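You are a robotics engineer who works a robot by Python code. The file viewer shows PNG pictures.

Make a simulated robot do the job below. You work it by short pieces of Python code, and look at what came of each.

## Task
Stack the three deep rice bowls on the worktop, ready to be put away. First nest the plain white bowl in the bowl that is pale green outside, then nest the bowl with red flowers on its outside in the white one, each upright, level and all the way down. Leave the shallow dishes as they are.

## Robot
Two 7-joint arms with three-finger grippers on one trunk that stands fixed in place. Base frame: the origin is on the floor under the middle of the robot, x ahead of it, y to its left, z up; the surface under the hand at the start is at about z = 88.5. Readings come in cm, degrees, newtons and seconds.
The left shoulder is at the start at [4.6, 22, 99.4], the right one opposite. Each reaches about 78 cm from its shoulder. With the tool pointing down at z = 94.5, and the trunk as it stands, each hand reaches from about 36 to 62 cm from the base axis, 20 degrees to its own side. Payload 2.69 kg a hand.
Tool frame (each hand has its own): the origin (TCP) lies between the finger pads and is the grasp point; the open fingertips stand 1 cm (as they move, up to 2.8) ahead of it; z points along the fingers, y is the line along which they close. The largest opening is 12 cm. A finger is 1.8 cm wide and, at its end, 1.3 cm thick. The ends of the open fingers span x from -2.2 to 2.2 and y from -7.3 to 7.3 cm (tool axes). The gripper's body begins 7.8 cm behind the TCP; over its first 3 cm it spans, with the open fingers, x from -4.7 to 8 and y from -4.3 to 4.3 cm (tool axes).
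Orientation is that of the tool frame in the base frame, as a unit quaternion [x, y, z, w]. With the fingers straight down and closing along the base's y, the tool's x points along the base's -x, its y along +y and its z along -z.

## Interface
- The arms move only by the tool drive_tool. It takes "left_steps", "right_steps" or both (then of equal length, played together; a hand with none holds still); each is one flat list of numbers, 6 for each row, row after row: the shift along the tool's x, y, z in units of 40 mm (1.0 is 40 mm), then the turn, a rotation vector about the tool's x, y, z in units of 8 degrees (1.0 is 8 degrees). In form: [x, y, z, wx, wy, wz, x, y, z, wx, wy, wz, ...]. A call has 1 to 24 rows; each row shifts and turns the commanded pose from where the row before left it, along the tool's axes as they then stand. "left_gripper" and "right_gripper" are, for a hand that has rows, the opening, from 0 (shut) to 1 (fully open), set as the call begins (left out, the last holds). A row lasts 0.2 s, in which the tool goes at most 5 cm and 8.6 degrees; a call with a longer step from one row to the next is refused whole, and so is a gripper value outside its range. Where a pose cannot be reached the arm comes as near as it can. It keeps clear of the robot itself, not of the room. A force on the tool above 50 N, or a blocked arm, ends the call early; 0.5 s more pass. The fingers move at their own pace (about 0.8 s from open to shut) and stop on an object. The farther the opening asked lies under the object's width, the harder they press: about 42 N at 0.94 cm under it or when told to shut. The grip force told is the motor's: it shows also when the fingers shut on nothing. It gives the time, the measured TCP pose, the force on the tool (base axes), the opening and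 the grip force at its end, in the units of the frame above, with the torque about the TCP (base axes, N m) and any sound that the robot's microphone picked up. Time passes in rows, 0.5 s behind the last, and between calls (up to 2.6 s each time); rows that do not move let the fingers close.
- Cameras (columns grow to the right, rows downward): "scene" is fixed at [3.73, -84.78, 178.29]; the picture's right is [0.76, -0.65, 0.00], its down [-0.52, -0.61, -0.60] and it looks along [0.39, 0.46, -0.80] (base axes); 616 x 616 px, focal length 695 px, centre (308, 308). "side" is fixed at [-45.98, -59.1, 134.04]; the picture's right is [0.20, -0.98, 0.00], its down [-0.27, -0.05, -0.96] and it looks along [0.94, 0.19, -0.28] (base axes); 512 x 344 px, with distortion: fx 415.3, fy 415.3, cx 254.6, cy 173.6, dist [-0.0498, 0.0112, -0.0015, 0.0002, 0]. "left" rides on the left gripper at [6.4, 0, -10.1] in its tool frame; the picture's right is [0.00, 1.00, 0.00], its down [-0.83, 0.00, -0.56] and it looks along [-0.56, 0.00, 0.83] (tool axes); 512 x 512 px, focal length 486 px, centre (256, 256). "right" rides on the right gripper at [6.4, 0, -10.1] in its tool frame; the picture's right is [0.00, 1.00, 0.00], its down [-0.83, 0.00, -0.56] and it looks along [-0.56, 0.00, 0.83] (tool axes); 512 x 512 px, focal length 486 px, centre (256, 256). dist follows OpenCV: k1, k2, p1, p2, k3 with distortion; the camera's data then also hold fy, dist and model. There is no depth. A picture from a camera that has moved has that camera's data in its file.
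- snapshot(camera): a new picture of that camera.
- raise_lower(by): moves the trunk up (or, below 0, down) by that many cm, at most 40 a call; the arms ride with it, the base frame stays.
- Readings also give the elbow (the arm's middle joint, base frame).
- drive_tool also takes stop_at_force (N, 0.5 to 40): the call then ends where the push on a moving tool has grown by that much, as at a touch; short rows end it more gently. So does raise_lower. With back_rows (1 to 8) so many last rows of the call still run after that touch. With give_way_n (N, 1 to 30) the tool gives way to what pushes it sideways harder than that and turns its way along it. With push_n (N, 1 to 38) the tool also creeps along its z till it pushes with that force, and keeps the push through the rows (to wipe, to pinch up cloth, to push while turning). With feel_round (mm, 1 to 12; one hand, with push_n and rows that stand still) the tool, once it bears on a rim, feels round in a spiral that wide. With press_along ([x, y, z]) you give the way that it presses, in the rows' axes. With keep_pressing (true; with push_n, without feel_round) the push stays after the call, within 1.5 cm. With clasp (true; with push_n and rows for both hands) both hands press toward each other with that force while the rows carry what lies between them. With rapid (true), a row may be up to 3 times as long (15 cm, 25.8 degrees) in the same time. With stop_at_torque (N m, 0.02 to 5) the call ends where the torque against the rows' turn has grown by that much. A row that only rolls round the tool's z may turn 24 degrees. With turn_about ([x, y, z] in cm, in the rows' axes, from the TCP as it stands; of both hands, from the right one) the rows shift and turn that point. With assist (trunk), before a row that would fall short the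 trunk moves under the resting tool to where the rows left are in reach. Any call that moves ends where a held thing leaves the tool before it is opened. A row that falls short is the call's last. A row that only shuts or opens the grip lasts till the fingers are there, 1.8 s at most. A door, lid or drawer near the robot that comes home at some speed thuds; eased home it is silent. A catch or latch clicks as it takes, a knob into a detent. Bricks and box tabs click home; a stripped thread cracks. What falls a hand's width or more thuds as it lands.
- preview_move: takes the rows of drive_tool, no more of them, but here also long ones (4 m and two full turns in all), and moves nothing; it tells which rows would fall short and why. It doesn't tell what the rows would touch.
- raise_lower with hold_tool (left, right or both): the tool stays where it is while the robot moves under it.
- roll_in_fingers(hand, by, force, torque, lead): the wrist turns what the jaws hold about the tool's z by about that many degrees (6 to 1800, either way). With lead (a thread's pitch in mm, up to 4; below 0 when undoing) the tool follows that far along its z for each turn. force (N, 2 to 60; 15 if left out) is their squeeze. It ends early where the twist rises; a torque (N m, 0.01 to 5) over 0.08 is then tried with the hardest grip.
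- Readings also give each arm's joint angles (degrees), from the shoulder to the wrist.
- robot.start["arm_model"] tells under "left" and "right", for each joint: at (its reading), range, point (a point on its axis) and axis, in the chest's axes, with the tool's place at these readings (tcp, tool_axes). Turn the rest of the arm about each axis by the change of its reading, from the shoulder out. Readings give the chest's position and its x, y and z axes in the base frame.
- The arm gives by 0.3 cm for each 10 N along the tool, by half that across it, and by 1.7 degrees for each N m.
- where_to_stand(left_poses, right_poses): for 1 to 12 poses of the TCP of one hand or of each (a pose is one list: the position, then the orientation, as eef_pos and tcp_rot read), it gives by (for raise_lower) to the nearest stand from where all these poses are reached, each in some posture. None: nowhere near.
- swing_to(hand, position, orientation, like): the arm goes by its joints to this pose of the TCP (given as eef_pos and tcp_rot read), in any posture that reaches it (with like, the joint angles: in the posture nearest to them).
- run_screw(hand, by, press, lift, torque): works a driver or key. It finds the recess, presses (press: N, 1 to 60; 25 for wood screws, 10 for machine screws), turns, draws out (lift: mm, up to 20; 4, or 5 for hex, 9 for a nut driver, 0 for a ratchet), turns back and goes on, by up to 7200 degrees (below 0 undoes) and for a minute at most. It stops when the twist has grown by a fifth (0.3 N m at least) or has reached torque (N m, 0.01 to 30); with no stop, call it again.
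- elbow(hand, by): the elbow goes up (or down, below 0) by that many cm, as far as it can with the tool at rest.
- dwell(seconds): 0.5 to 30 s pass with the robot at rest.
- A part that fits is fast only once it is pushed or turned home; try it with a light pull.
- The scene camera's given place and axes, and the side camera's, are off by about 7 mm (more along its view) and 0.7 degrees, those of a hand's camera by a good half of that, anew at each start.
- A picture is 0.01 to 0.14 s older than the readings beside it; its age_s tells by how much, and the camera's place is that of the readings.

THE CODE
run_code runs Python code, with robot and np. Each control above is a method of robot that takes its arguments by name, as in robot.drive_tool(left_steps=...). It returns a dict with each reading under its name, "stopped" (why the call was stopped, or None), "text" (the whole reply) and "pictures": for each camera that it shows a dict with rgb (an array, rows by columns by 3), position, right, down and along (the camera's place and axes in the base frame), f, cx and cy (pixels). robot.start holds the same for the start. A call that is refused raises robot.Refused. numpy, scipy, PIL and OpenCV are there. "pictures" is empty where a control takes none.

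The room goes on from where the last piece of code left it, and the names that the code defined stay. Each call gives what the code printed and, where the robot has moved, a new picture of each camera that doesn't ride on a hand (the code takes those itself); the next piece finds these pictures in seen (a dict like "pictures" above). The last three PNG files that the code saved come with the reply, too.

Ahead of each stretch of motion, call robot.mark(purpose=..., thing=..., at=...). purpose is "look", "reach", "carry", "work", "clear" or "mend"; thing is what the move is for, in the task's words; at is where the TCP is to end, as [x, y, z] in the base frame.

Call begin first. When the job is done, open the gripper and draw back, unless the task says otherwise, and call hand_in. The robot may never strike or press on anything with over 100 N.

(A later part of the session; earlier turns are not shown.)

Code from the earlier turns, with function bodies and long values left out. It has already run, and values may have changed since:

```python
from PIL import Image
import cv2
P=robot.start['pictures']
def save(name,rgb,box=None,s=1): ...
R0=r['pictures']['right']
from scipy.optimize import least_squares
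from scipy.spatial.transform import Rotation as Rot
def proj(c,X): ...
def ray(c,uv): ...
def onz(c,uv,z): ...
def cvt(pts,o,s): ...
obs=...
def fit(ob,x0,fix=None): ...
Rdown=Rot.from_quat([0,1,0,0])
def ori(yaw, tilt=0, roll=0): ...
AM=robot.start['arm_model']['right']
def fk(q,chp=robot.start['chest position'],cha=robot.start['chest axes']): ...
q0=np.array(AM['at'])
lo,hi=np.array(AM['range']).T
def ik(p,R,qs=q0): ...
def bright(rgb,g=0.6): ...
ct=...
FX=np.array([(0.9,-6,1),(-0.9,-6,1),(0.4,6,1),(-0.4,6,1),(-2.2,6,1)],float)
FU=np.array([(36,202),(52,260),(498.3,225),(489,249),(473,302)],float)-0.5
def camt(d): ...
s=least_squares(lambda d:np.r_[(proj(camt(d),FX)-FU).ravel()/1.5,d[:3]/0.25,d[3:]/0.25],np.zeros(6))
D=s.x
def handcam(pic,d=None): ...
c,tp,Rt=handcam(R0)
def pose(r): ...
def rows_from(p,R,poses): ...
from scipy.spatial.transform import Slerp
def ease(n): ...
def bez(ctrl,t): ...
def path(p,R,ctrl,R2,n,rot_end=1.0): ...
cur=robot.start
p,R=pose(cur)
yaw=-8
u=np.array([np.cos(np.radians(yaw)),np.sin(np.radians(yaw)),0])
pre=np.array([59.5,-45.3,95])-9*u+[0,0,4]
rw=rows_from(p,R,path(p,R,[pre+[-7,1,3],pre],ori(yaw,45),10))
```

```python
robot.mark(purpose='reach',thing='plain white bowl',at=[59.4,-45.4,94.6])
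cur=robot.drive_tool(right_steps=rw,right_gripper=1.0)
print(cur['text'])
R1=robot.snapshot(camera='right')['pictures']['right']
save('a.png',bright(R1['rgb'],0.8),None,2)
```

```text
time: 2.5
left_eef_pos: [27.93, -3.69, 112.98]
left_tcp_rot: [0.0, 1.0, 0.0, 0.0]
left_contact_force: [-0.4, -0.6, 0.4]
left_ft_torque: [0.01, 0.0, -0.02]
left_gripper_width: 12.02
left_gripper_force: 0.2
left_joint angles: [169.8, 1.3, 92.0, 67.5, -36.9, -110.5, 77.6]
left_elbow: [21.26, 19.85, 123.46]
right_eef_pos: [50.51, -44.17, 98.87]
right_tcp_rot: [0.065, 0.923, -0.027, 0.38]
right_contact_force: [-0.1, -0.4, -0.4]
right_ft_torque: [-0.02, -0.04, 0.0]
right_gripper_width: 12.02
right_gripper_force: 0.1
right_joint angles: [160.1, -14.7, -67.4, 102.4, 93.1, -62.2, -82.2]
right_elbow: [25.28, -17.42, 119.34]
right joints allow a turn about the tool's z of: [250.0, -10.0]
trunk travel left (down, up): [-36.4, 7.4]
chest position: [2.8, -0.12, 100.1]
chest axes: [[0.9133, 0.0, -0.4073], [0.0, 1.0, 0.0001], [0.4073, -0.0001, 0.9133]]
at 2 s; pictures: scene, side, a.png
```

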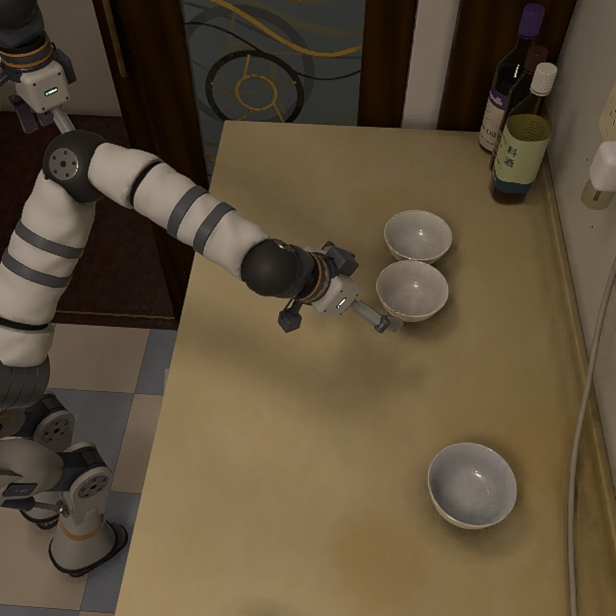

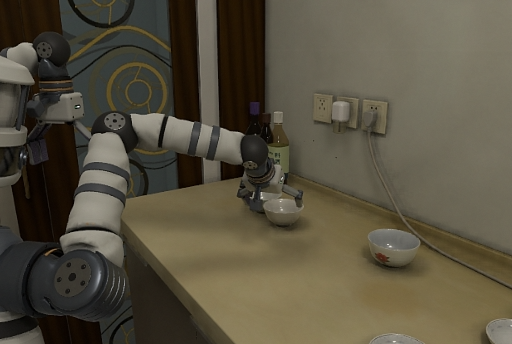

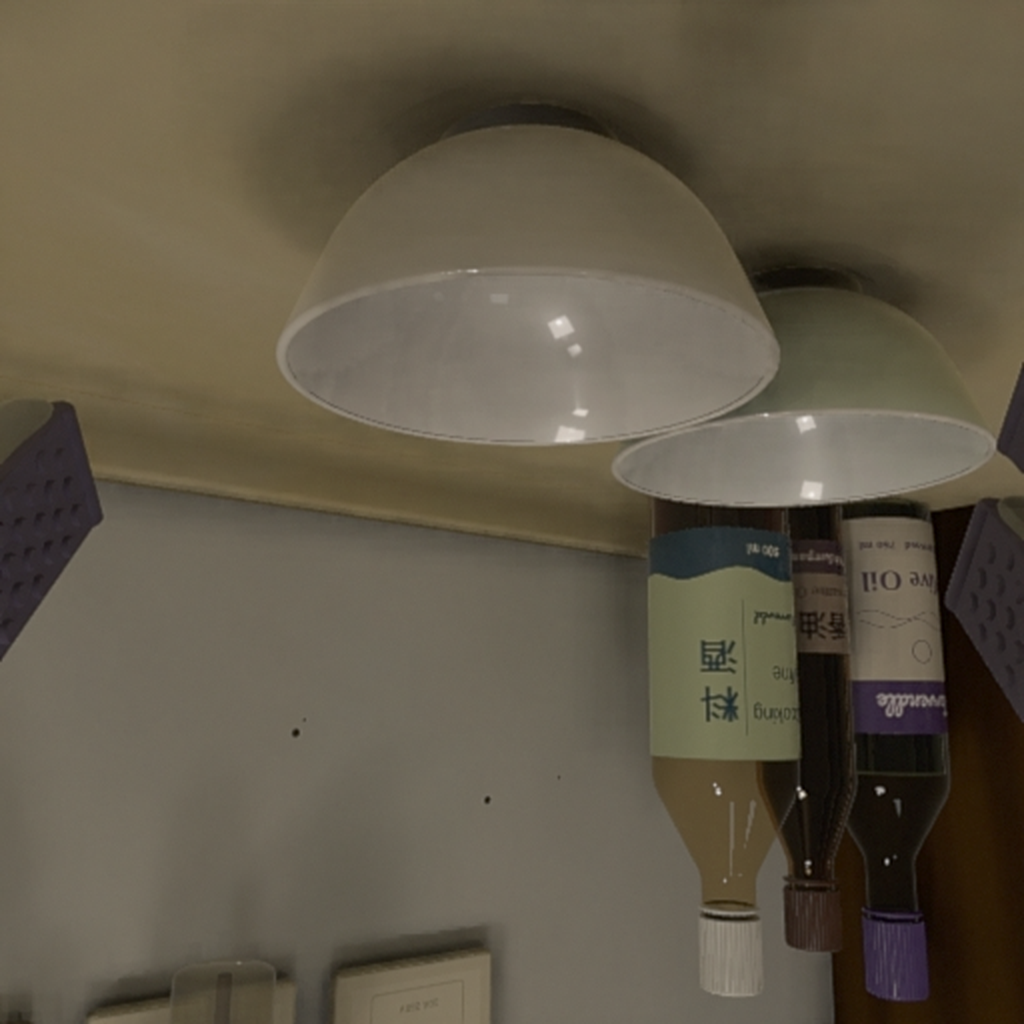

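```python
from scipy.ndimage import map_coordinates,gaussian_filter
def circ(p,n=72,nrm=None):
    a=np.linspace(0,2*np.pi,n,endpoint=False)
    X=np.c_[np.cos(a),np.sin(a),0*a]*p[3]
    if len(p)>4: X=Rot.from_rotvec(np.radians([p[4],p[5],0])).apply(X)
    return X+p[:3]
def ridge(c,p,w=3,n=120,minc=4):
    g=gaussian_filter(np.asarray(c['rgb'],float).mean(2),0.6)
    uv=proj(c,circ(p,n));t=np.roll(uv,-1,0)-np.roll(uv,1,0);t/=np.linalg.norm(t,axis=1)[:,None];nn=np.c_[t[:,1],-t[:,0]]
    s=np.arange(-w-2,w+2.01,0.1);out=[]
    for a,b,tt in zip(uv,nn,t):
        if not(4<a[0]<g.shape[1]-5 and 4<a[1]<g.shape[0]-5): continue
        pr=np.mean([map_coordinates(g,[a[1]+s*b[1]+k*tt[1],a[0]+s*b[0]+k*tt[0]],order=3,prefilter=False) for k in(-1,0,1)],0)
        sc=pr[20:-20]-np.maximum(pr[:-40],pr[40:]);i=sc.argmax()
        if sc[i]>minc: out.append(a+b*s[20+i])
    return np.array(out)+0.5
def pxres(c,uv,p):
    C=proj(c,circ(p,720));d=uv[:,None]-C[None];i=(d**2).sum(2).argmin(1)
    t=np.roll(C,-1,0)-np.roll(C,1,0);t/=np.linalg.norm(t,axis=1)[:,None]
    dd=uv-C[i];return dd[:,0]*t[i,1]-dd[:,1]*t[i,0]
def fitpx(ob,p0,fix={}):
    p0=np.array(p0,float);fr=[i for i in range(len(p0)) if i not in fix]
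    for k,v in fix.items():p0[k]=v
    def full(x): p=p0.copy();p[fr]=x;return p
    s=least_squares(lambda x:np.concatenate([pxres(c,uv,full(x)) for c,uv in ob]),p0[fr],loss='soft_l1',f_scale=0.4,diff_step=None,x_scale=1.0)
    return full(s.x),np.median(np.abs(s.fun))
C0=handcam(R0)[0];C1=handcam(R1)[0]
man={'white':np.array([(282,356),(310,315),(400,281),(520,271),(640,282),(740,315),(776,355),(745,400),(660,430),(540,443),(420,434),(320,400)])/2,
'green':np.array([(615,467),(660,434),(800,412),(930,417),(993,442),(950,477),(800,503),(680,497)])/2}
B={};RID={}
for k in man:
    p,e=fitpx([(C1,man[k])],[59.4,-45.4,94,5.45] if k=='white' else [68,-38.3,94,5.45],{3:5.45})
    u1=ridge(C1,p)
    p0,e=fitpx([(C0,obs[k][1][1])],p,{3:5.5});p0[3]=5.42
    u0=ridge(C0,p0,w=2)
    RID[k]=(u0,u1)
    print(k,len(u0),len(u1),fitpx([(C0,u0)],p,{3:5.45}),fitpx([(C1,u1)],p,{3:5.45}))
    B[k],e=fitpx([(C0,u0),(C1,u1)],p);print('  joint',B[k].round(2),e)
    print('  tilt',fitpx([(C1,u1)],np.r_[p,0,0],{3:5.45}))
def overlay(name,c,ps,s=2,box=None,pts=None,g=0.8):
    im=cv2.resize(bright(c['rgb'],g),None,fx=s,fy=s,interpolation=cv2.INTER_CUBIC)
    for p in ps:
        for a in proj(c,circ(p,90))*s: cv2.circle(im,(int(a[0]),int(a[1])),1,(255,0,0),-1)
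    if pts is not None:
        for a in pts*s: cv2.circle(im,(int(a[0]),int(a[1])),1,(0,255,0),-1)
    if box: im=im[box[1]*s:box[3]*s,box[0]*s:box[2]*s]
    Image.fromarray(im).save(name)
overlay('a.png',C1,B.values(),3,(120,30,512,270),np.r_[RID['white'][1],RID['green'][1]])
overlay('b.png',C0,B.values(),4,(170,295,400,485),np.r_[RID['white'][0],RID['green'][0]])
```

```text
white 66 61 (array([ 59.67506623, -45.45823761,  93.73674867,   5.45      ]), np.float64(0.2215290693528909)) (array([ 59.66795668, -45.47228186,  93.98059887,   5.45      ]), np.float64(0.21767188412550953))
  joint [ 59.28 -45.43  94.12   5.36] 0.3123633995477759
  tilt (array([ 59.74751386, -45.50216207,  93.96297117,   5.45      ,
         0.15020428,  -0.17450683]), np.float64(0.1054292102451115))
green 60 51 (array([ 68.49083625, -38.22544768,  93.7956844 ,   5.45      ]), np.float64(0.21614330141013907)) (array([ 68.52833599, -38.27901189,  93.97496516,   5.45      ]), np.float64(0.15438136531898236))
  joint [ 68.05 -38.33  94.1    5.38] 0.23950475650218414
  tilt (array([ 68.54833093, -38.28663434,  93.95219866,   5.45      ,
        -0.19156022,   0.21038556]), np.float64(0.11849568236261529))
at 2 s; pictures: a.png, b.png
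```

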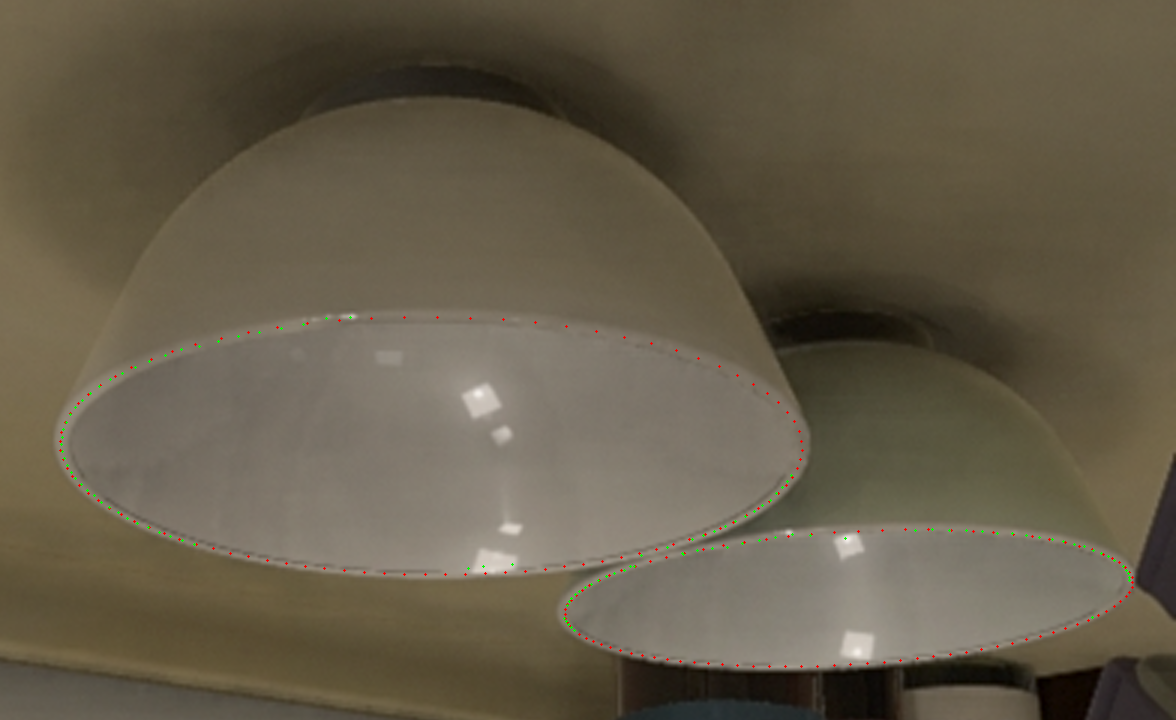

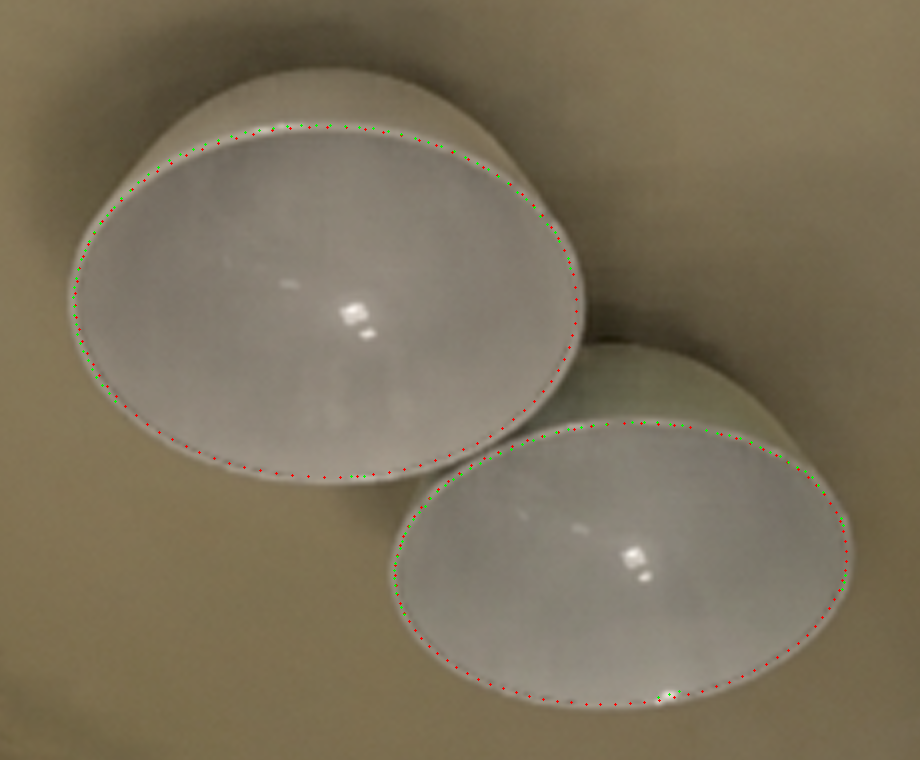

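```python
W=np.array([59.35,-45.44,94.08]);G=np.array([68.15,-38.32,94.08])
sil=cvt([(70,395),(85,360),(100,328),(140,258),(165,222),(190,195),(250,148),(305,118),(350,104),(400,98),(480,99),(560,118),(620,152),(680,200),(730,268),(770,340),(795,395)],(120,30),3)
for z in np.arange(94,88.9,-0.4):
    X=onz(C1,sil,z);print(round(z,1),np.hypot(*(X[:,:2]-W[:2]).T).min().round(2))
foot=cvt([(303,113),(330,88),(380,68),(430,63),(490,70),(535,90),(562,116)],(120,30),3)
for z in (88.2,88.5,88.8):
    X=onz(C1,foot,z);print(z,np.hypot(*(X[:,:2]-W[:2]).T).round(2))
save('a.png',bright(R1['rgb'],0.6),(190,35,340,95),7)
```

```text
94.0 5.5
93.6 5.31
93.2 5.18
92.8 5.05
92.4 4.93
92.0 4.77
91.6 4.53
91.2 4.33
90.8 4.06
90.4 3.74
90.0 3.35
89.6 2.78
89.2 2.19
88.2 [2.04 1.79 1.58 1.5  1.57 1.76 2.02]
88.5 [2.1  2.02 1.97 1.93 1.95 1.99 2.07]
88.8 [2.25 2.32 2.37 2.37 2.35 2.28 2.21]
at 2 s; pictures: a.png
```

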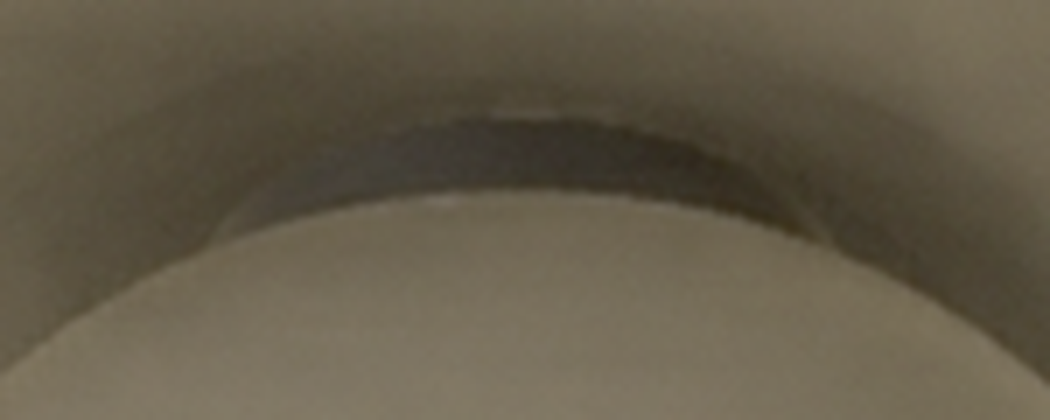

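```python
def ori(yaw,tilt=45,roll=0):
    return Rot.from_euler('ZXY',[yaw,roll,-tilt],degrees=True)*Rdown
def uvec(yaw): return np.array([np.cos(np.radians(yaw)),np.sin(np.radians(yaw)),0])
Rg=ori(-8,45,2.5);print(Rg.as_matrix().round(3))
tg=np.array([W[0],W[1],94.92])-0.06*uvec(-8)
p,R=pose(cur)
rw=rows_from(p,R,path(p,R,[tg-3*uvec(-8)+[0,0,1.8],tg],Rg,7,0.7))
print(robot.preview_move(right_steps=rw)['text'])
robot.mark(purpose='reach',thing='plain white bowl',at=[float(x) for x in tg])
cur=robot.drive_tool(right_steps=rw)
def brief(r):
    print({k.replace('right_',''):v for k,v in r.items() if k.startswith('right_') or k in('stopped','time','chest position')})
    for l in r['text'].split('\n'):
        if not l.startswith(('left','right_','time','chest','trunk')): print(l)
brief(cur);print(tg)
R2=robot.snapshot(camera='right')['pictures']['right'];C2=handcam(R2)[0]
overlay('a.png',C2,[np.r_[W,5.38],np.r_[G,5.38]],2)
```

```text
[[-0.696  0.139  0.705]
 [ 0.129  0.989 -0.068]
 [-0.706  0.044 -0.706]]
every row is in reach
{'stopped': None, 'time': 4.2, 'eef_pos': [59.42, -45.27, 95.05], 'tcp_rot': [0.072, 0.921, -0.008, 0.383], 'contact_force': [-0.1, 0.1, 0.2], 'ft_torque': [0.02, 0.01, 0.0], 'gripper_width': 12.02, 'gripper_force': 0.0, 'joint angles': [148.8, -6.3, -62.9, 81.2, 95.8, -56.9, -71.4], 'elbow': [29.37, -21.51, 114.87], 'chest position': [2.79, -0.11, 100.14]}
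right joints allow a turn about the tool's z of: [240.0, -100.0]
[ 59.29058392 -45.43164961  94.92      ]
at 4 s; pictures: scene, side, a.png
```

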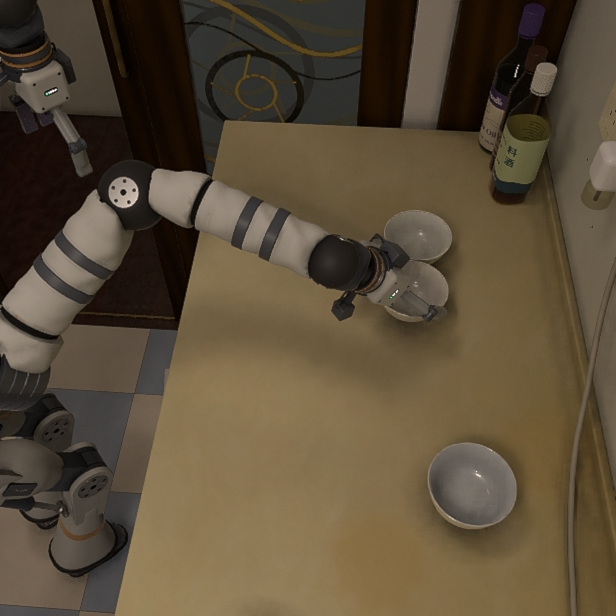

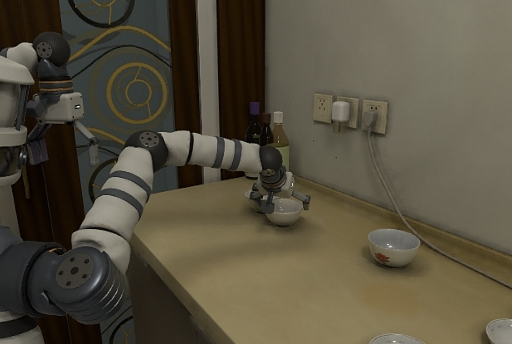

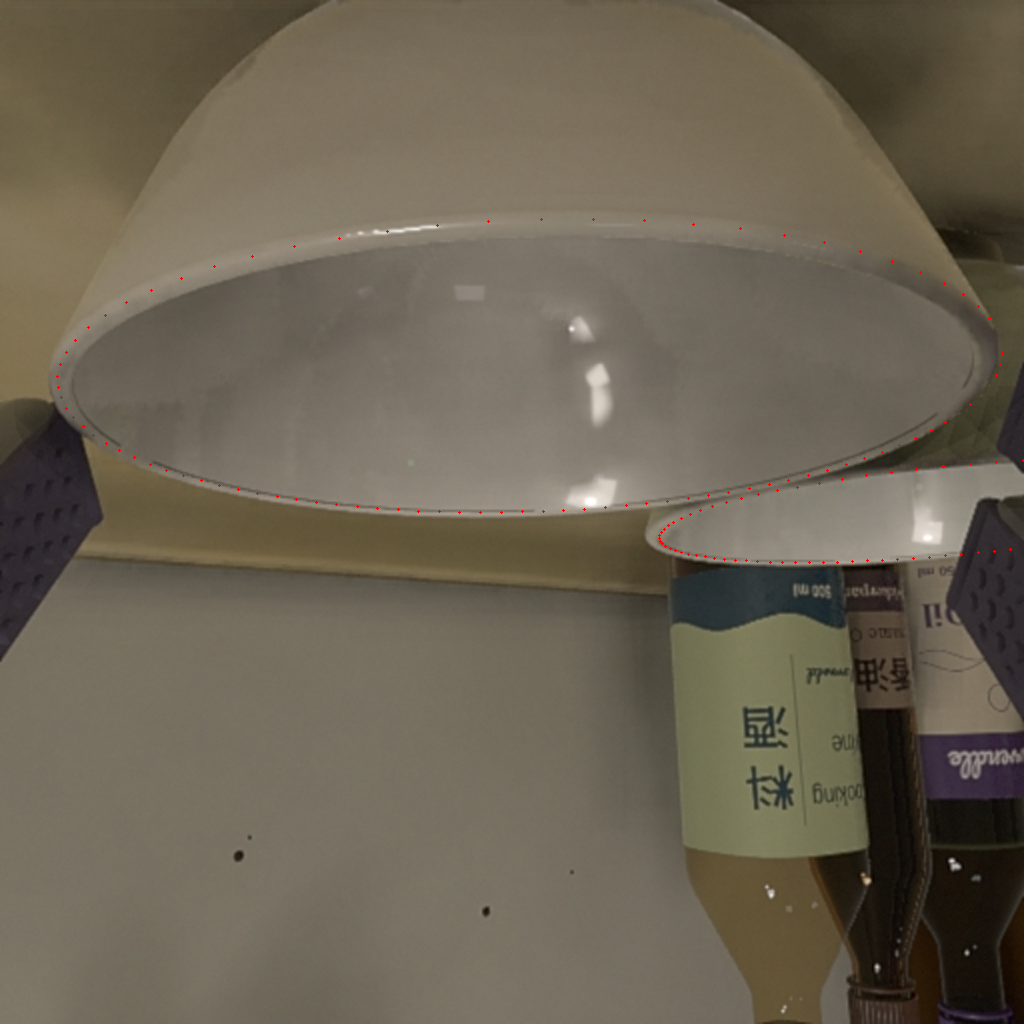

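```python
m2=np.array([(63,380),(80,338),(130,300),(220,264),(390,231),(560,223),(720,231),(850,256),(940,291),(985,350),(965,395),(900,440),(780,480),(640,503),(480,513),(320,502),(180,472),(100,435)])/2
p2,e=fitpx([(C2,m2)],np.r_[W,5.36],{3:5.36});print(p2,e)
print(fitpx([(C2,m2)],np.r_[W,5.36,0,0],{3:5.36}))
def bundle(views,p0s,d0,verbose=True):
    # views: list of (pic, {name:uv})
    names=list(p0s)
    def res(x):
        d=x[:6];o=list((proj(camt(d),FX)-FU).ravel()/1.5)+list(d[:3]/0.25)+list(d[3:]/0.25)
        for i,(pic,ob) in enumerate(views):
            c=handcam(pic,d)[0]
            for k,uv in ob.items():
                j=names.index(k);o+=list(pxres(c,uv,x[6+4*j:10+4*j])/np.sqrt(len(uv)/8)/0.7)
        return np.array(o)
    s=least_squares(res,np.r_[d0,np.concatenate(list(p0s.values()))])
    return s.x[:6],{k:s.x[6+4*j:10+4*j] for j,k in enumerate(names)},s
views=[(R0,{'white':RID['white'][0],'green':RID['green'][0]}),(R1,{'white':RID['white'][1],'green':RID['green'][1]}),(R2,{'white':m2})]
D2,B2,s=bundle(views,{'white':np.r_[W,5.38],'green':np.r_[G,5.38]},D);print(D2.round(2),B2,s.cost)
p,R=pose(cur)
for Wc in (p2[:3],B2['white'][:3]):
    for X in [(0.9,-5.5,1.42),(-0.9,-5.5,1.42),(2.2,5.5,1.42),(0.4,5.5,1.42),(-0.4,5.5,1.42)]:
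        print(X,Rot.from_euler('z',8,degrees=True).apply(p+R.apply(X)-Wc).round(2))
```

```text
[ 59.49823442 -45.52657053  94.00561381   5.36      ] 0.5763442459034458
(array([ 59.52298098, -45.52818034,  94.00757941,   5.36      ,
         0.10890757,  -0.29238439]), np.float64(0.24831903802442362))
[ 0.35 -0.26 -0.09  0.53  0.07 -0.3 ] {'white': array([ 59.52377643, -45.52143719,  94.00677829,   5.42126943]), 'green': array([ 68.1310616 , -38.37485873,  94.07012665,   5.39308986])} 28.669564879553448
(0.9, -5.5, 1.42) [ 0.26 -5.19 -0.82]
(-0.9, -5.5, 1.42) [ 1.53 -5.24  0.45]
(2.2, 5.5, 1.42) [-0.67  5.84 -1.29]
(0.4, 5.5, 1.42) [ 0.61  5.79 -0.02]
(-0.4, 5.5, 1.42) [1.17 5.77 0.55]
(0.9, -5.5, 1.42) [ 0.23 -5.19 -0.82]
(-0.9, -5.5, 1.42) [ 1.5  -5.25  0.45]
(2.2, 5.5, 1.42) [-0.69  5.83 -1.29]
(0.4, 5.5, 1.42) [ 0.58  5.78 -0.02]
(-0.4, 5.5, 1.42) [1.15 5.76 0.54]
at 4 s; pictures: none, as the robot has not moved
```

```python
D=(D+D2)/2
W=np.array([59.5,-45.52,94.02]);G=np.array([68.2,-38.37,94.04])
p,R=pose(cur)
v=np.cross([0,0,1],uvec(-8))
p1=p-0.26*v+[0,0,-0.05]
cur=robot.drive_tool(right_steps=rows_from(p,R,[(p1,R),(p1,R),(p1,R)]),right_gripper=10.45/12)
brief(cur)
R3=robot.snapshot(camera='right')['pictures']['right'];C3=handcam(R3)[0]
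overlay('a.png',C3,[np.r_[W,5.38],np.r_[G,5.38]],2)
```

```text
{'stopped': None, 'time': 4.8, 'eef_pos': [59.49, -45.61, 95.0], 'tcp_rot': [0.074, 0.92, -0.005, 0.386], 'contact_force': [-0.7, -0.4, 0.0], 'mean force': [-0.44, -0.29, 0.51], 'ft_torque': [0.01, 0.02, 0.0], 'gripper_width': 11.11, 'gripper_force': 23.6, 'joint angles': [148.9, -5.5, -62.7, 80.9, 96.0, -57.0, -71.7], 'elbow': [29.57, -21.7, 115.11], 'chest position': [2.77, -0.1, 100.14]}
right joints allow a turn about the tool's z of: [240.0, -100.0]
at 5 s; pictures: scene, side, a.png
```

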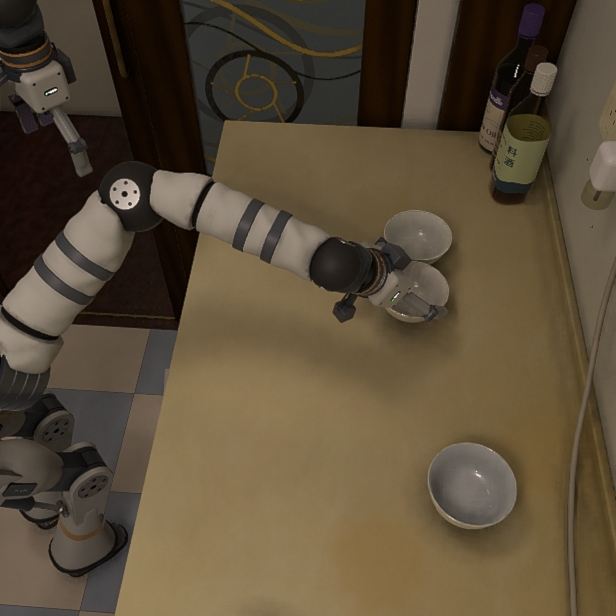

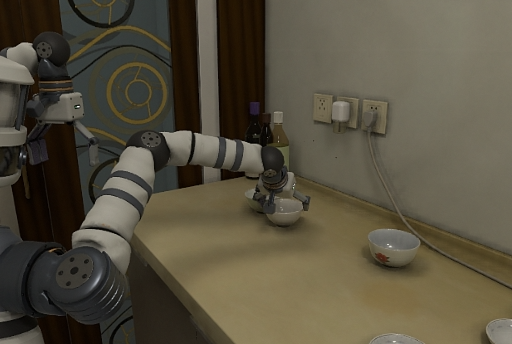

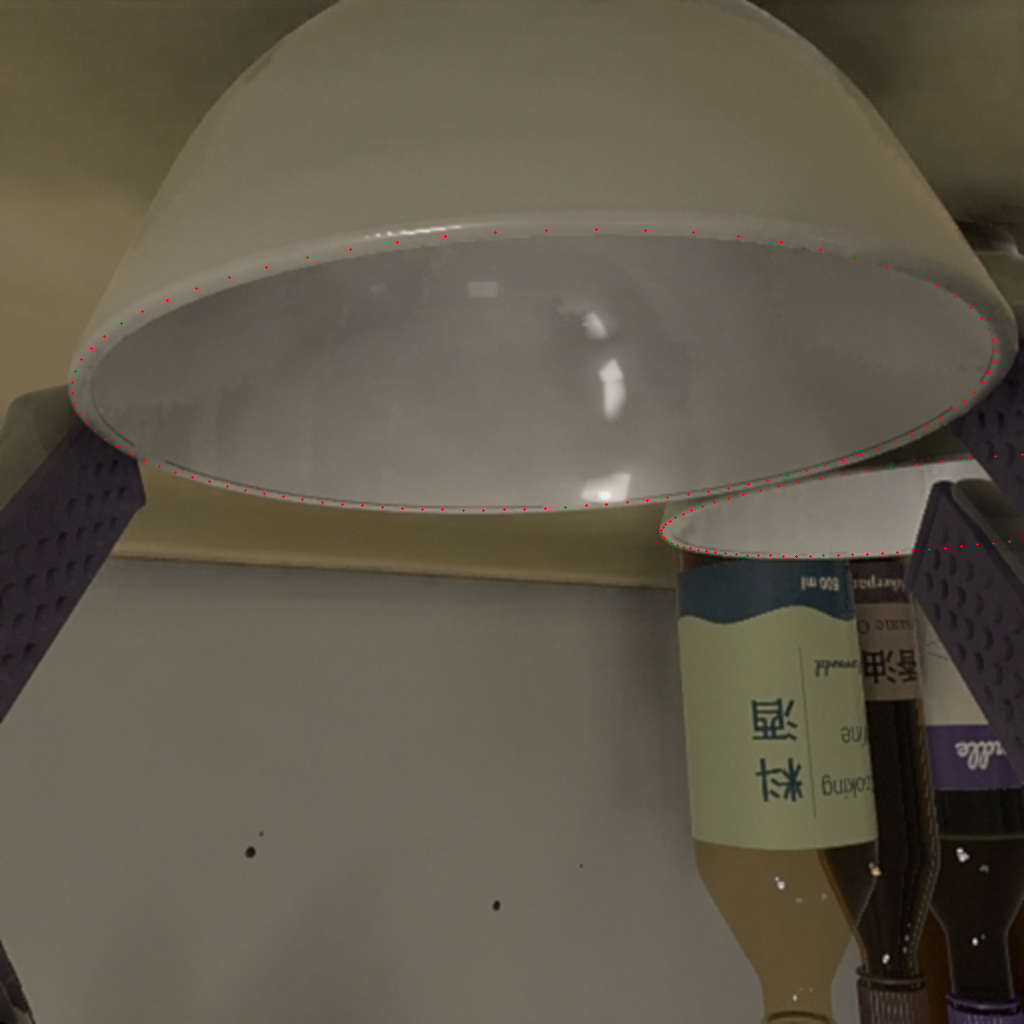

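```python
p,R=pose(cur)
robot.mark(purpose='carry',thing='plain white bowl',at=[68.2,-38.4,96.2])
cur=robot.drive_tool(right_steps=rows_from(p,R,path(p,R,[p+[0,0,3.0]],R,4)))
brief(cur)
R4=robot.snapshot(camera='right')['pictures']['right'];C4=handcam(R4)[0]
overlay('a.png',C4,[np.r_[W+pose(cur)[0]-p,5.38],np.r_[G,5.38]],2)
```

```text
{'stopped': None, 'time': 6.0, 'eef_pos': [59.46, -45.54, 97.94], 'tcp_rot': [0.072, 0.921, -0.008, 0.383], 'contact_force': [0.1, 0.3, -1.1], 'ft_torque': [0.02, 0.0, 0.05], 'gripper_width': 11.11, 'gripper_force': 24.5, 'joint angles': [151.0, -5.6, -64.5, 77.9, 91.5, -58.9, -66.9], 'elbow': [28.78, -21.68, 115.95], 'chest position': [2.79, -0.12, 100.14]}
right joints allow a turn about the tool's z of: [240.0, -100.0]
at 6 s; pictures: scene, side, a.png
```

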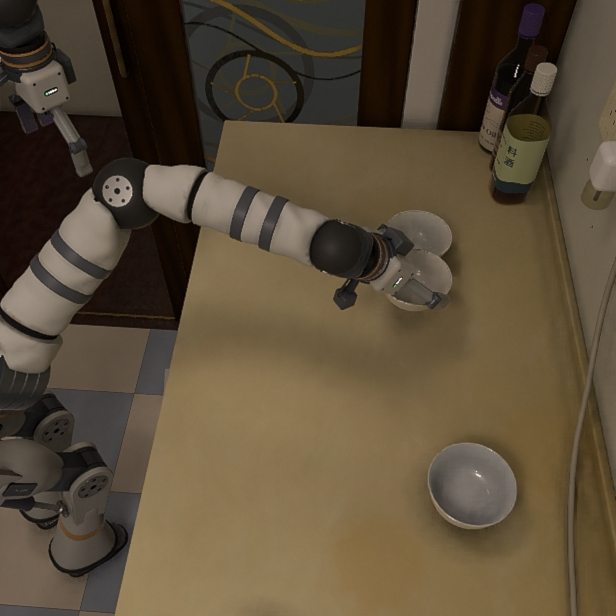

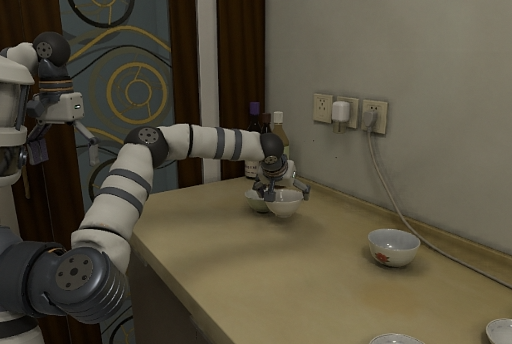

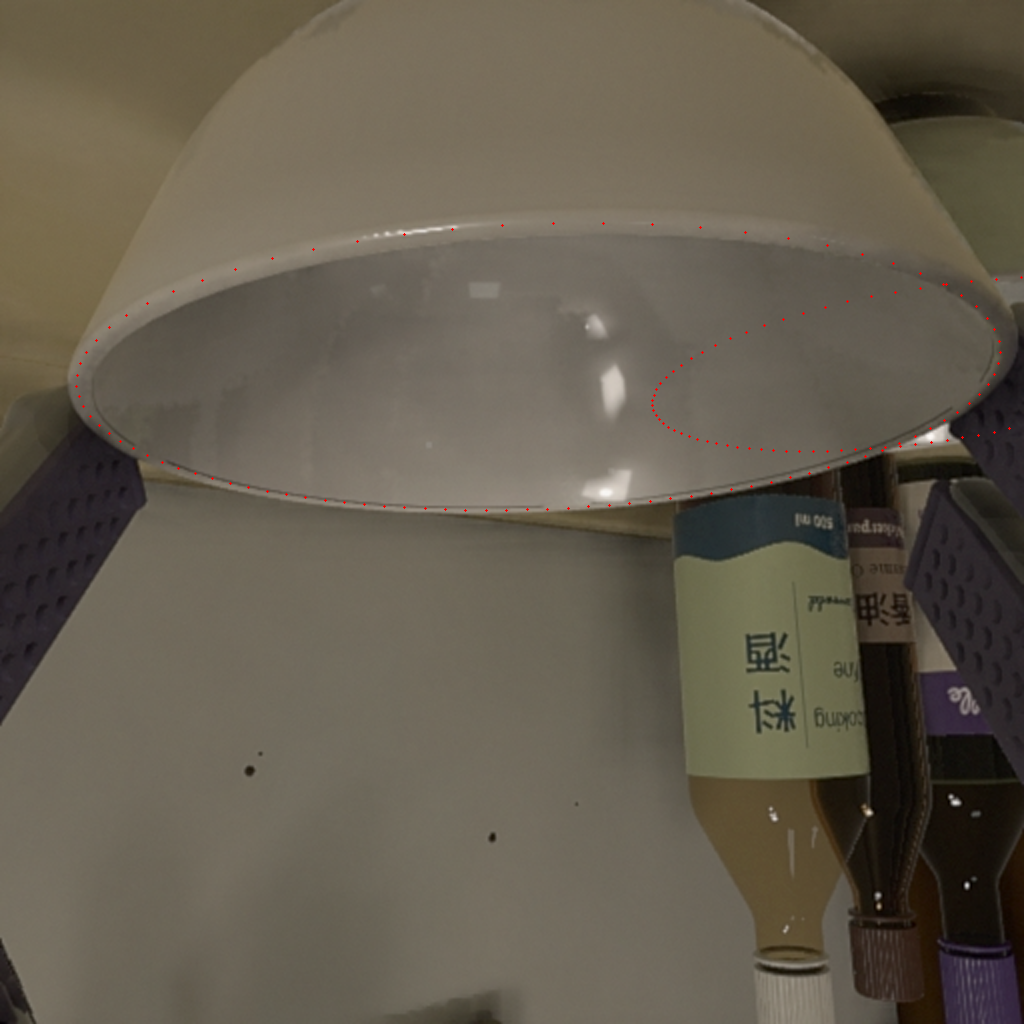

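```python
m4=np.array([(81,384),(97,342),(148,303),(238,265),(408,232),(580,221),(740,228),(868,252),(958,286),(1003,345),(985,388),(918,434),(798,474),(655,499),(495,510),(335,501),(196,473),(117,438)])/2
pw,e=fitpx([(C4,m4)],np.r_[W+[0,0,3],5.39,0,0],{3:5.39});print(pw,e)
p,R=pose(cur);offW=R.inv().apply(pw[:3]-p);print('offset in tool',offW,pw[:3]-p)
print('bottle',onz(P['scene'],[(510,192)],88.5))
prof_z=np.array([0,0.4,0.8,1.2,1.6,2.0,2.4,2.8,3.2,3.6,4.0,4.4,4.8,5.55]);prof_r=np.array([5.55,5.35,5.2,5.07,4.95,4.8,4.56,4.35,4.08,3.76,3.37,2.8,2.25,2.2])
def clear(c,rim,pz=prof_z,pr=prof_r):
    # least distance from the lower rim circle to the held bowl's outside
    X=circ(np.r_[rim,5.38],90);rr=np.hypot(*(X[:,:2]-c[:2]).T);dz=c[2]-X[:,2]
    zz=np.r_[np.linspace(0,pz[-1],60),np.full(20,pz[-1])];r2=np.r_[np.interp(zz[:60],pz,pr),np.linspace(pr[-1],0,20)]
    d=np.hypot(rr[:,None]-r2,dz[:,None]-zz).min(1);ins=(dz>0)&(dz<pz[-1])&(rr<np.interp(dz,pz,pr))
    return (np.where(ins,-d,d)).min()-0.15
Rp=ori(-12,45,2.5)
tg=G+[0,0,3.0]-Rp.apply(offW)
ps=path(p,R,[p+[0.3,0.3,5.8],tg+[-0.3,-0.3,5.8],tg],Rp,12)
for a,b in ps: print(a.round(1),round(clear(a+b.apply(offW),G),2))
rw=rows_from(p,R,ps)
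print(robot.preview_move(right_steps=rw)['text'])
```

```text
[ 5.94898131e+01 -4.54208728e+01  9.69356316e+01  5.39000000e+00
 -1.67410726e-01  4.10057811e-03] 0.3122560420969199
offset in tool [0.70390592 0.08142765 0.72230324] [ 0.02981306  0.11912723 -1.00436839]
bottle [[ 92.62614377 -37.46578557  88.5       ]]
[ 59.5 -45.5  98.6] 1.44
[ 59.8 -45.2  99.6] 1.71
[ 60.4 -44.8 100.6] 1.89
[ 61.3 -44.1 101.5] 1.44
[ 62.4 -43.1 102.1] 1.37
[ 63.8 -42.  102.3] 1.6
[ 65.2 -40.9 102.1] 1.41
[ 66.4 -40.  101.6] 1.15
[ 67.3 -39.2 100.7] 1.69
[ 67.8 -38.8  99.7] 1.43
[ 68.1 -38.6  98.7] 1.12
[ 68.2 -38.5  98. ] 0.85
every row is in reach
at 6 s; pictures: scene, side
```

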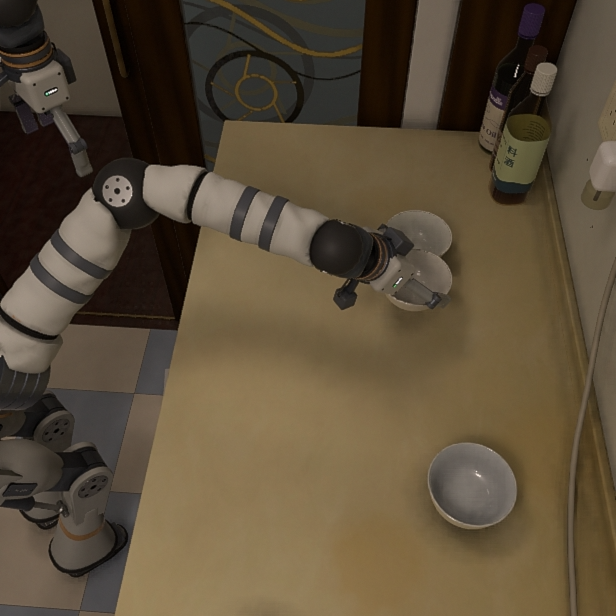

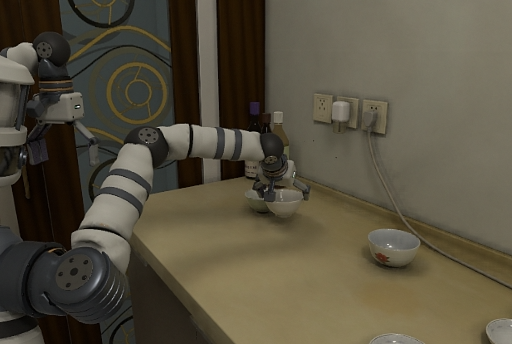

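```python
cur=robot.drive_tool(right_steps=rw)
brief(cur);print(tg)
R5=robot.snapshot(camera='right')['pictures']['right'];C5=handcam(R5)[0]
p,R=pose(cur)
overlay('a.png',C5,[np.r_[p+R.apply(offW),5.39],np.r_[G,5.39]],2)
```

```text
{'stopped': None, 'time': 8.9, 'eef_pos': [68.15, -38.54, 98.07], 'tcp_rot': [0.103, 0.917, -0.017, 0.384], 'contact_force': [0.0, 0.7, -0.4], 'ft_torque': [0.03, -0.05, -0.03], 'gripper_width': 11.11, 'gripper_force': 24.5, 'joint angles': [141.2, -9.1, -66.3, 56.4, 85.7, -53.9, -38.1], 'elbow': [31.26, -20.03, 112.09], 'chest position': [2.82, -0.07, 100.27]}
right joints allow a turn about the tool's z of: [210.0, -130.0]
[ 68.16121586 -38.48989586  98.04397049]
at 9 s; pictures: scene, side, a.png
```

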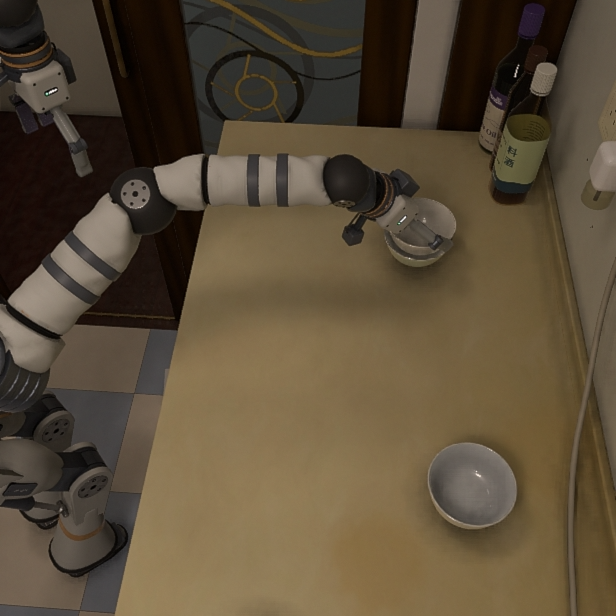

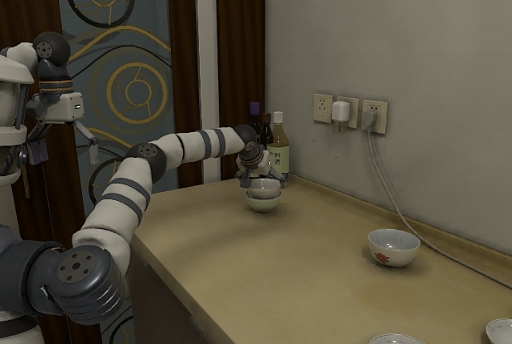

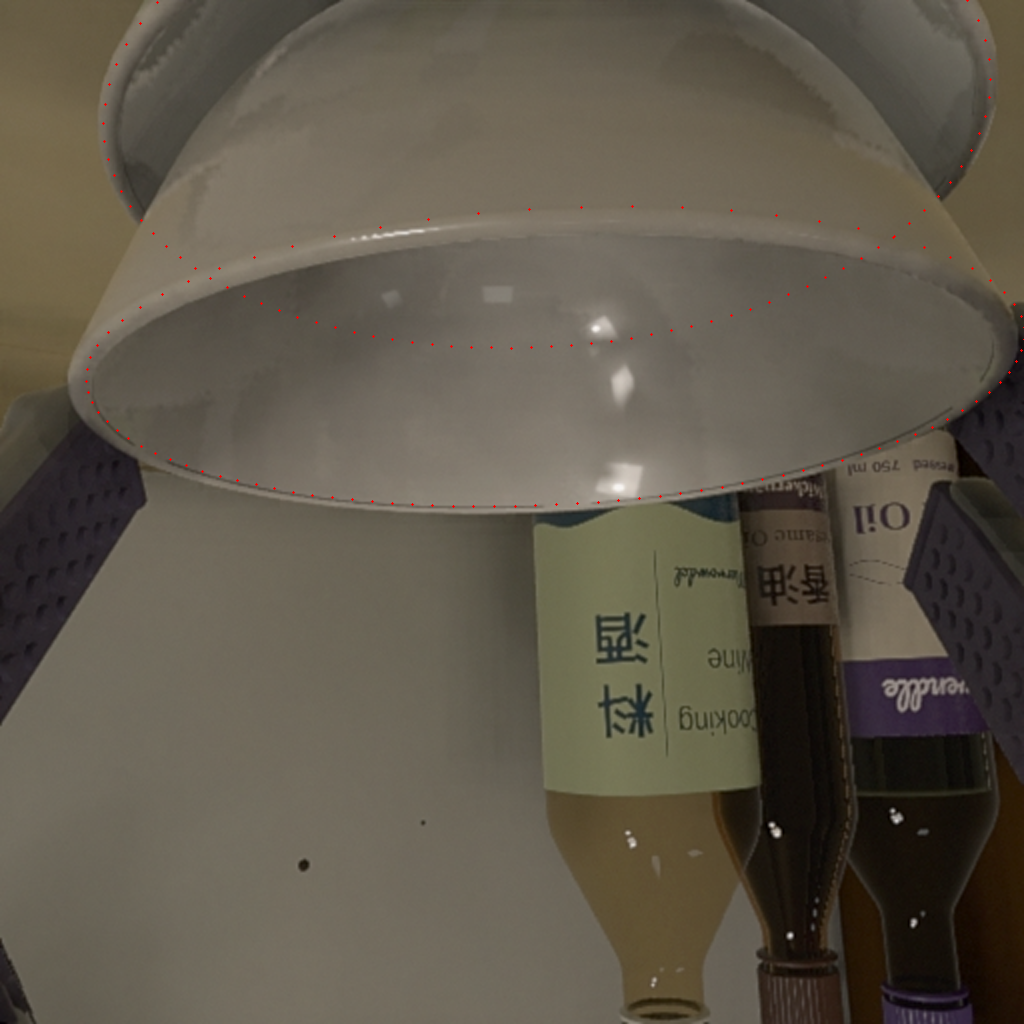

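```python
for nm,pic in (('4',R4),('5',R5)):
    _,tp,Rt=handcam(pic);print(nm,tp,Rot.from_matrix(Rt).as_quat())
g5=np.array([(158,3),(128,45),(111,95),(109,140),(121,183),(139,213),(964,3),(983,45),(987,85),(979,130),(960,168),(940,195)])/2
pw5,e=fitpx([(C5,m4)],np.r_[G+[0,0,3],5.39,0,0],{3:5.39});print(pw5,e)
pg5,e=fitpx([(C5,g5)],np.r_[G,5.39],{3:5.39});print(pg5,e)
print(fitpx([(C5,g5)],np.r_[G,5.39],{3:5.39,2:94.04}))
overlay('a.png',C5,[pw5,pg5],3,(0,0,512,270))
```

```text
4 [ 59.37418202 -45.43541632  98.06324169] [ 0.06949486  0.92100414 -0.00942075  0.38318806]
5 [ 68.20662482 -38.61135375  98.20811237] [ 0.10159183  0.91788095 -0.01772772  0.38322237]
[ 68.32533276 -38.59326948  97.08111729   5.39         0.36043176
  -0.11065506] 0.3119510291426325
[ 68.27218999 -38.37500744  93.99530059   5.39      ] 0.35587216343051137
(array([ 68.25197719, -38.38081365,  94.04      ,   5.39      ]), np.float64(0.6771538845338549))
at 9 s; pictures: a.png
```

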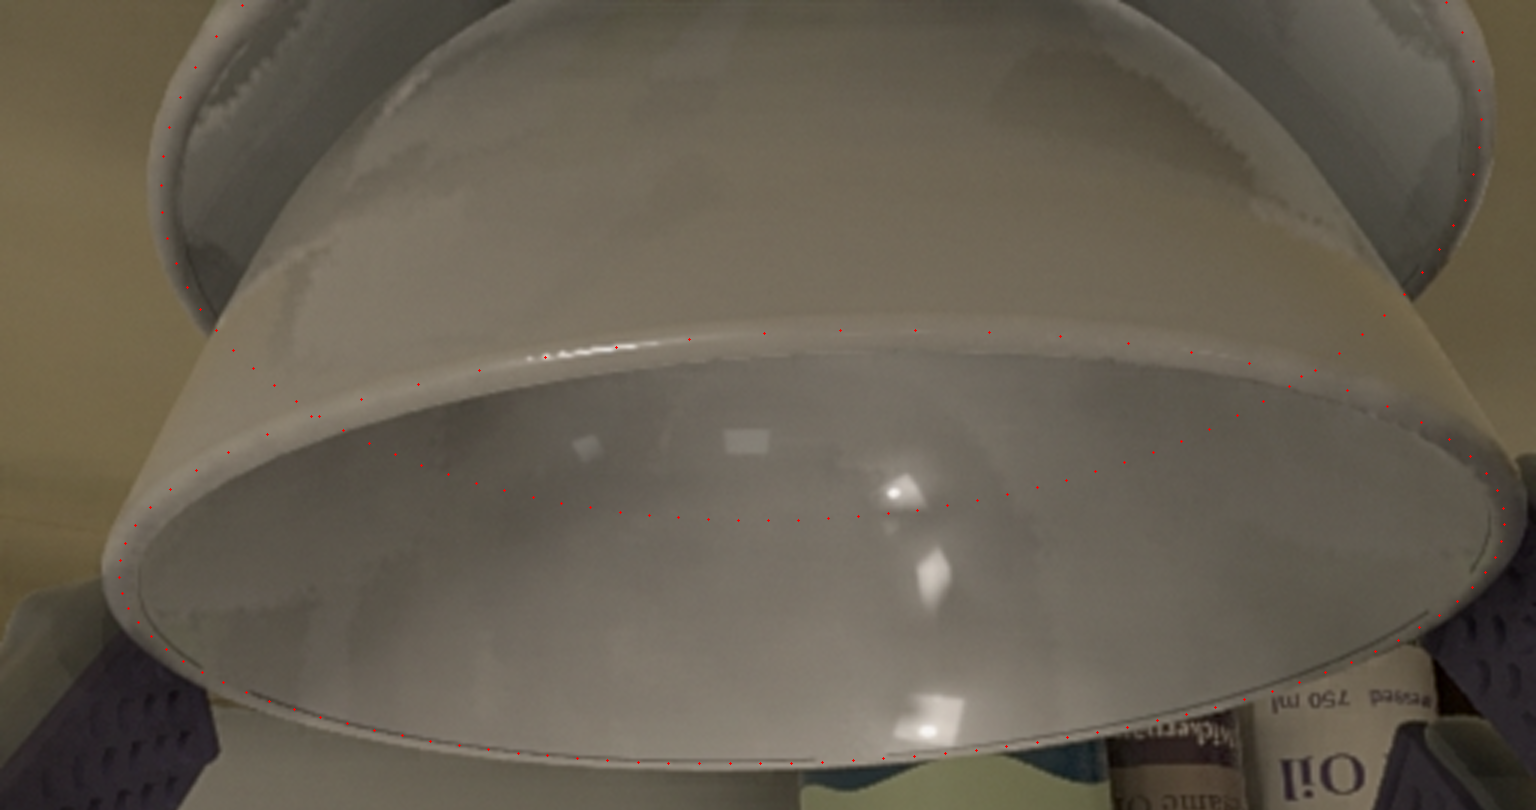

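```python
p,R=pose(cur)
ps=[(p+[-0.04,0.17,-0.6],R),(p+[-0.05,0.18,-1.1],R)]+[(p+[-0.05,0.18,-1.1-0.2*i],R) for i in range(1,8)]
cur=robot.drive_tool(right_steps=rows_from(p,R,ps),stop_at_force=3.5)
brief(cur)
R6=robot.snapshot(camera='right')['pictures']['right'];C6=handcam(R6)[0]
overlay('a.png',C6,[np.r_[G,5.39]],3,(0,0,512,300))
```

```text
{'stopped': "stopped in row 8 (right hand): the force on the tool changed by as much as was asked; the commanded pose now lies on the row's line, as far along as the tool got", 'time': 11.0, 'eef_pos': [68.11, -38.34, 96.48], 'tcp_rot': [0.103, 0.917, -0.017, 0.384], 'contact_force': [0.4, -0.2, 1.3], 'ft_torque': [0.01, 0.0, 0.02], 'gripper_width': 11.11, 'gripper_force': 24.6, 'joint angles': [138.8, -10.4, -67.0, 59.0, 89.6, -52.8, -40.8], 'elbow': [31.18, -19.12, 111.33], 'chest position': [2.8, -0.0, 100.45]}
right joints allow a turn about the tool's z of: [210.0, -130.0]
stopped in row 8 (right hand): the force on the tool changed by as much as was asked; the commanded pose now lies on the row's line, as far along as the tool got
at 11 s; pictures: scene, side, a.png
```

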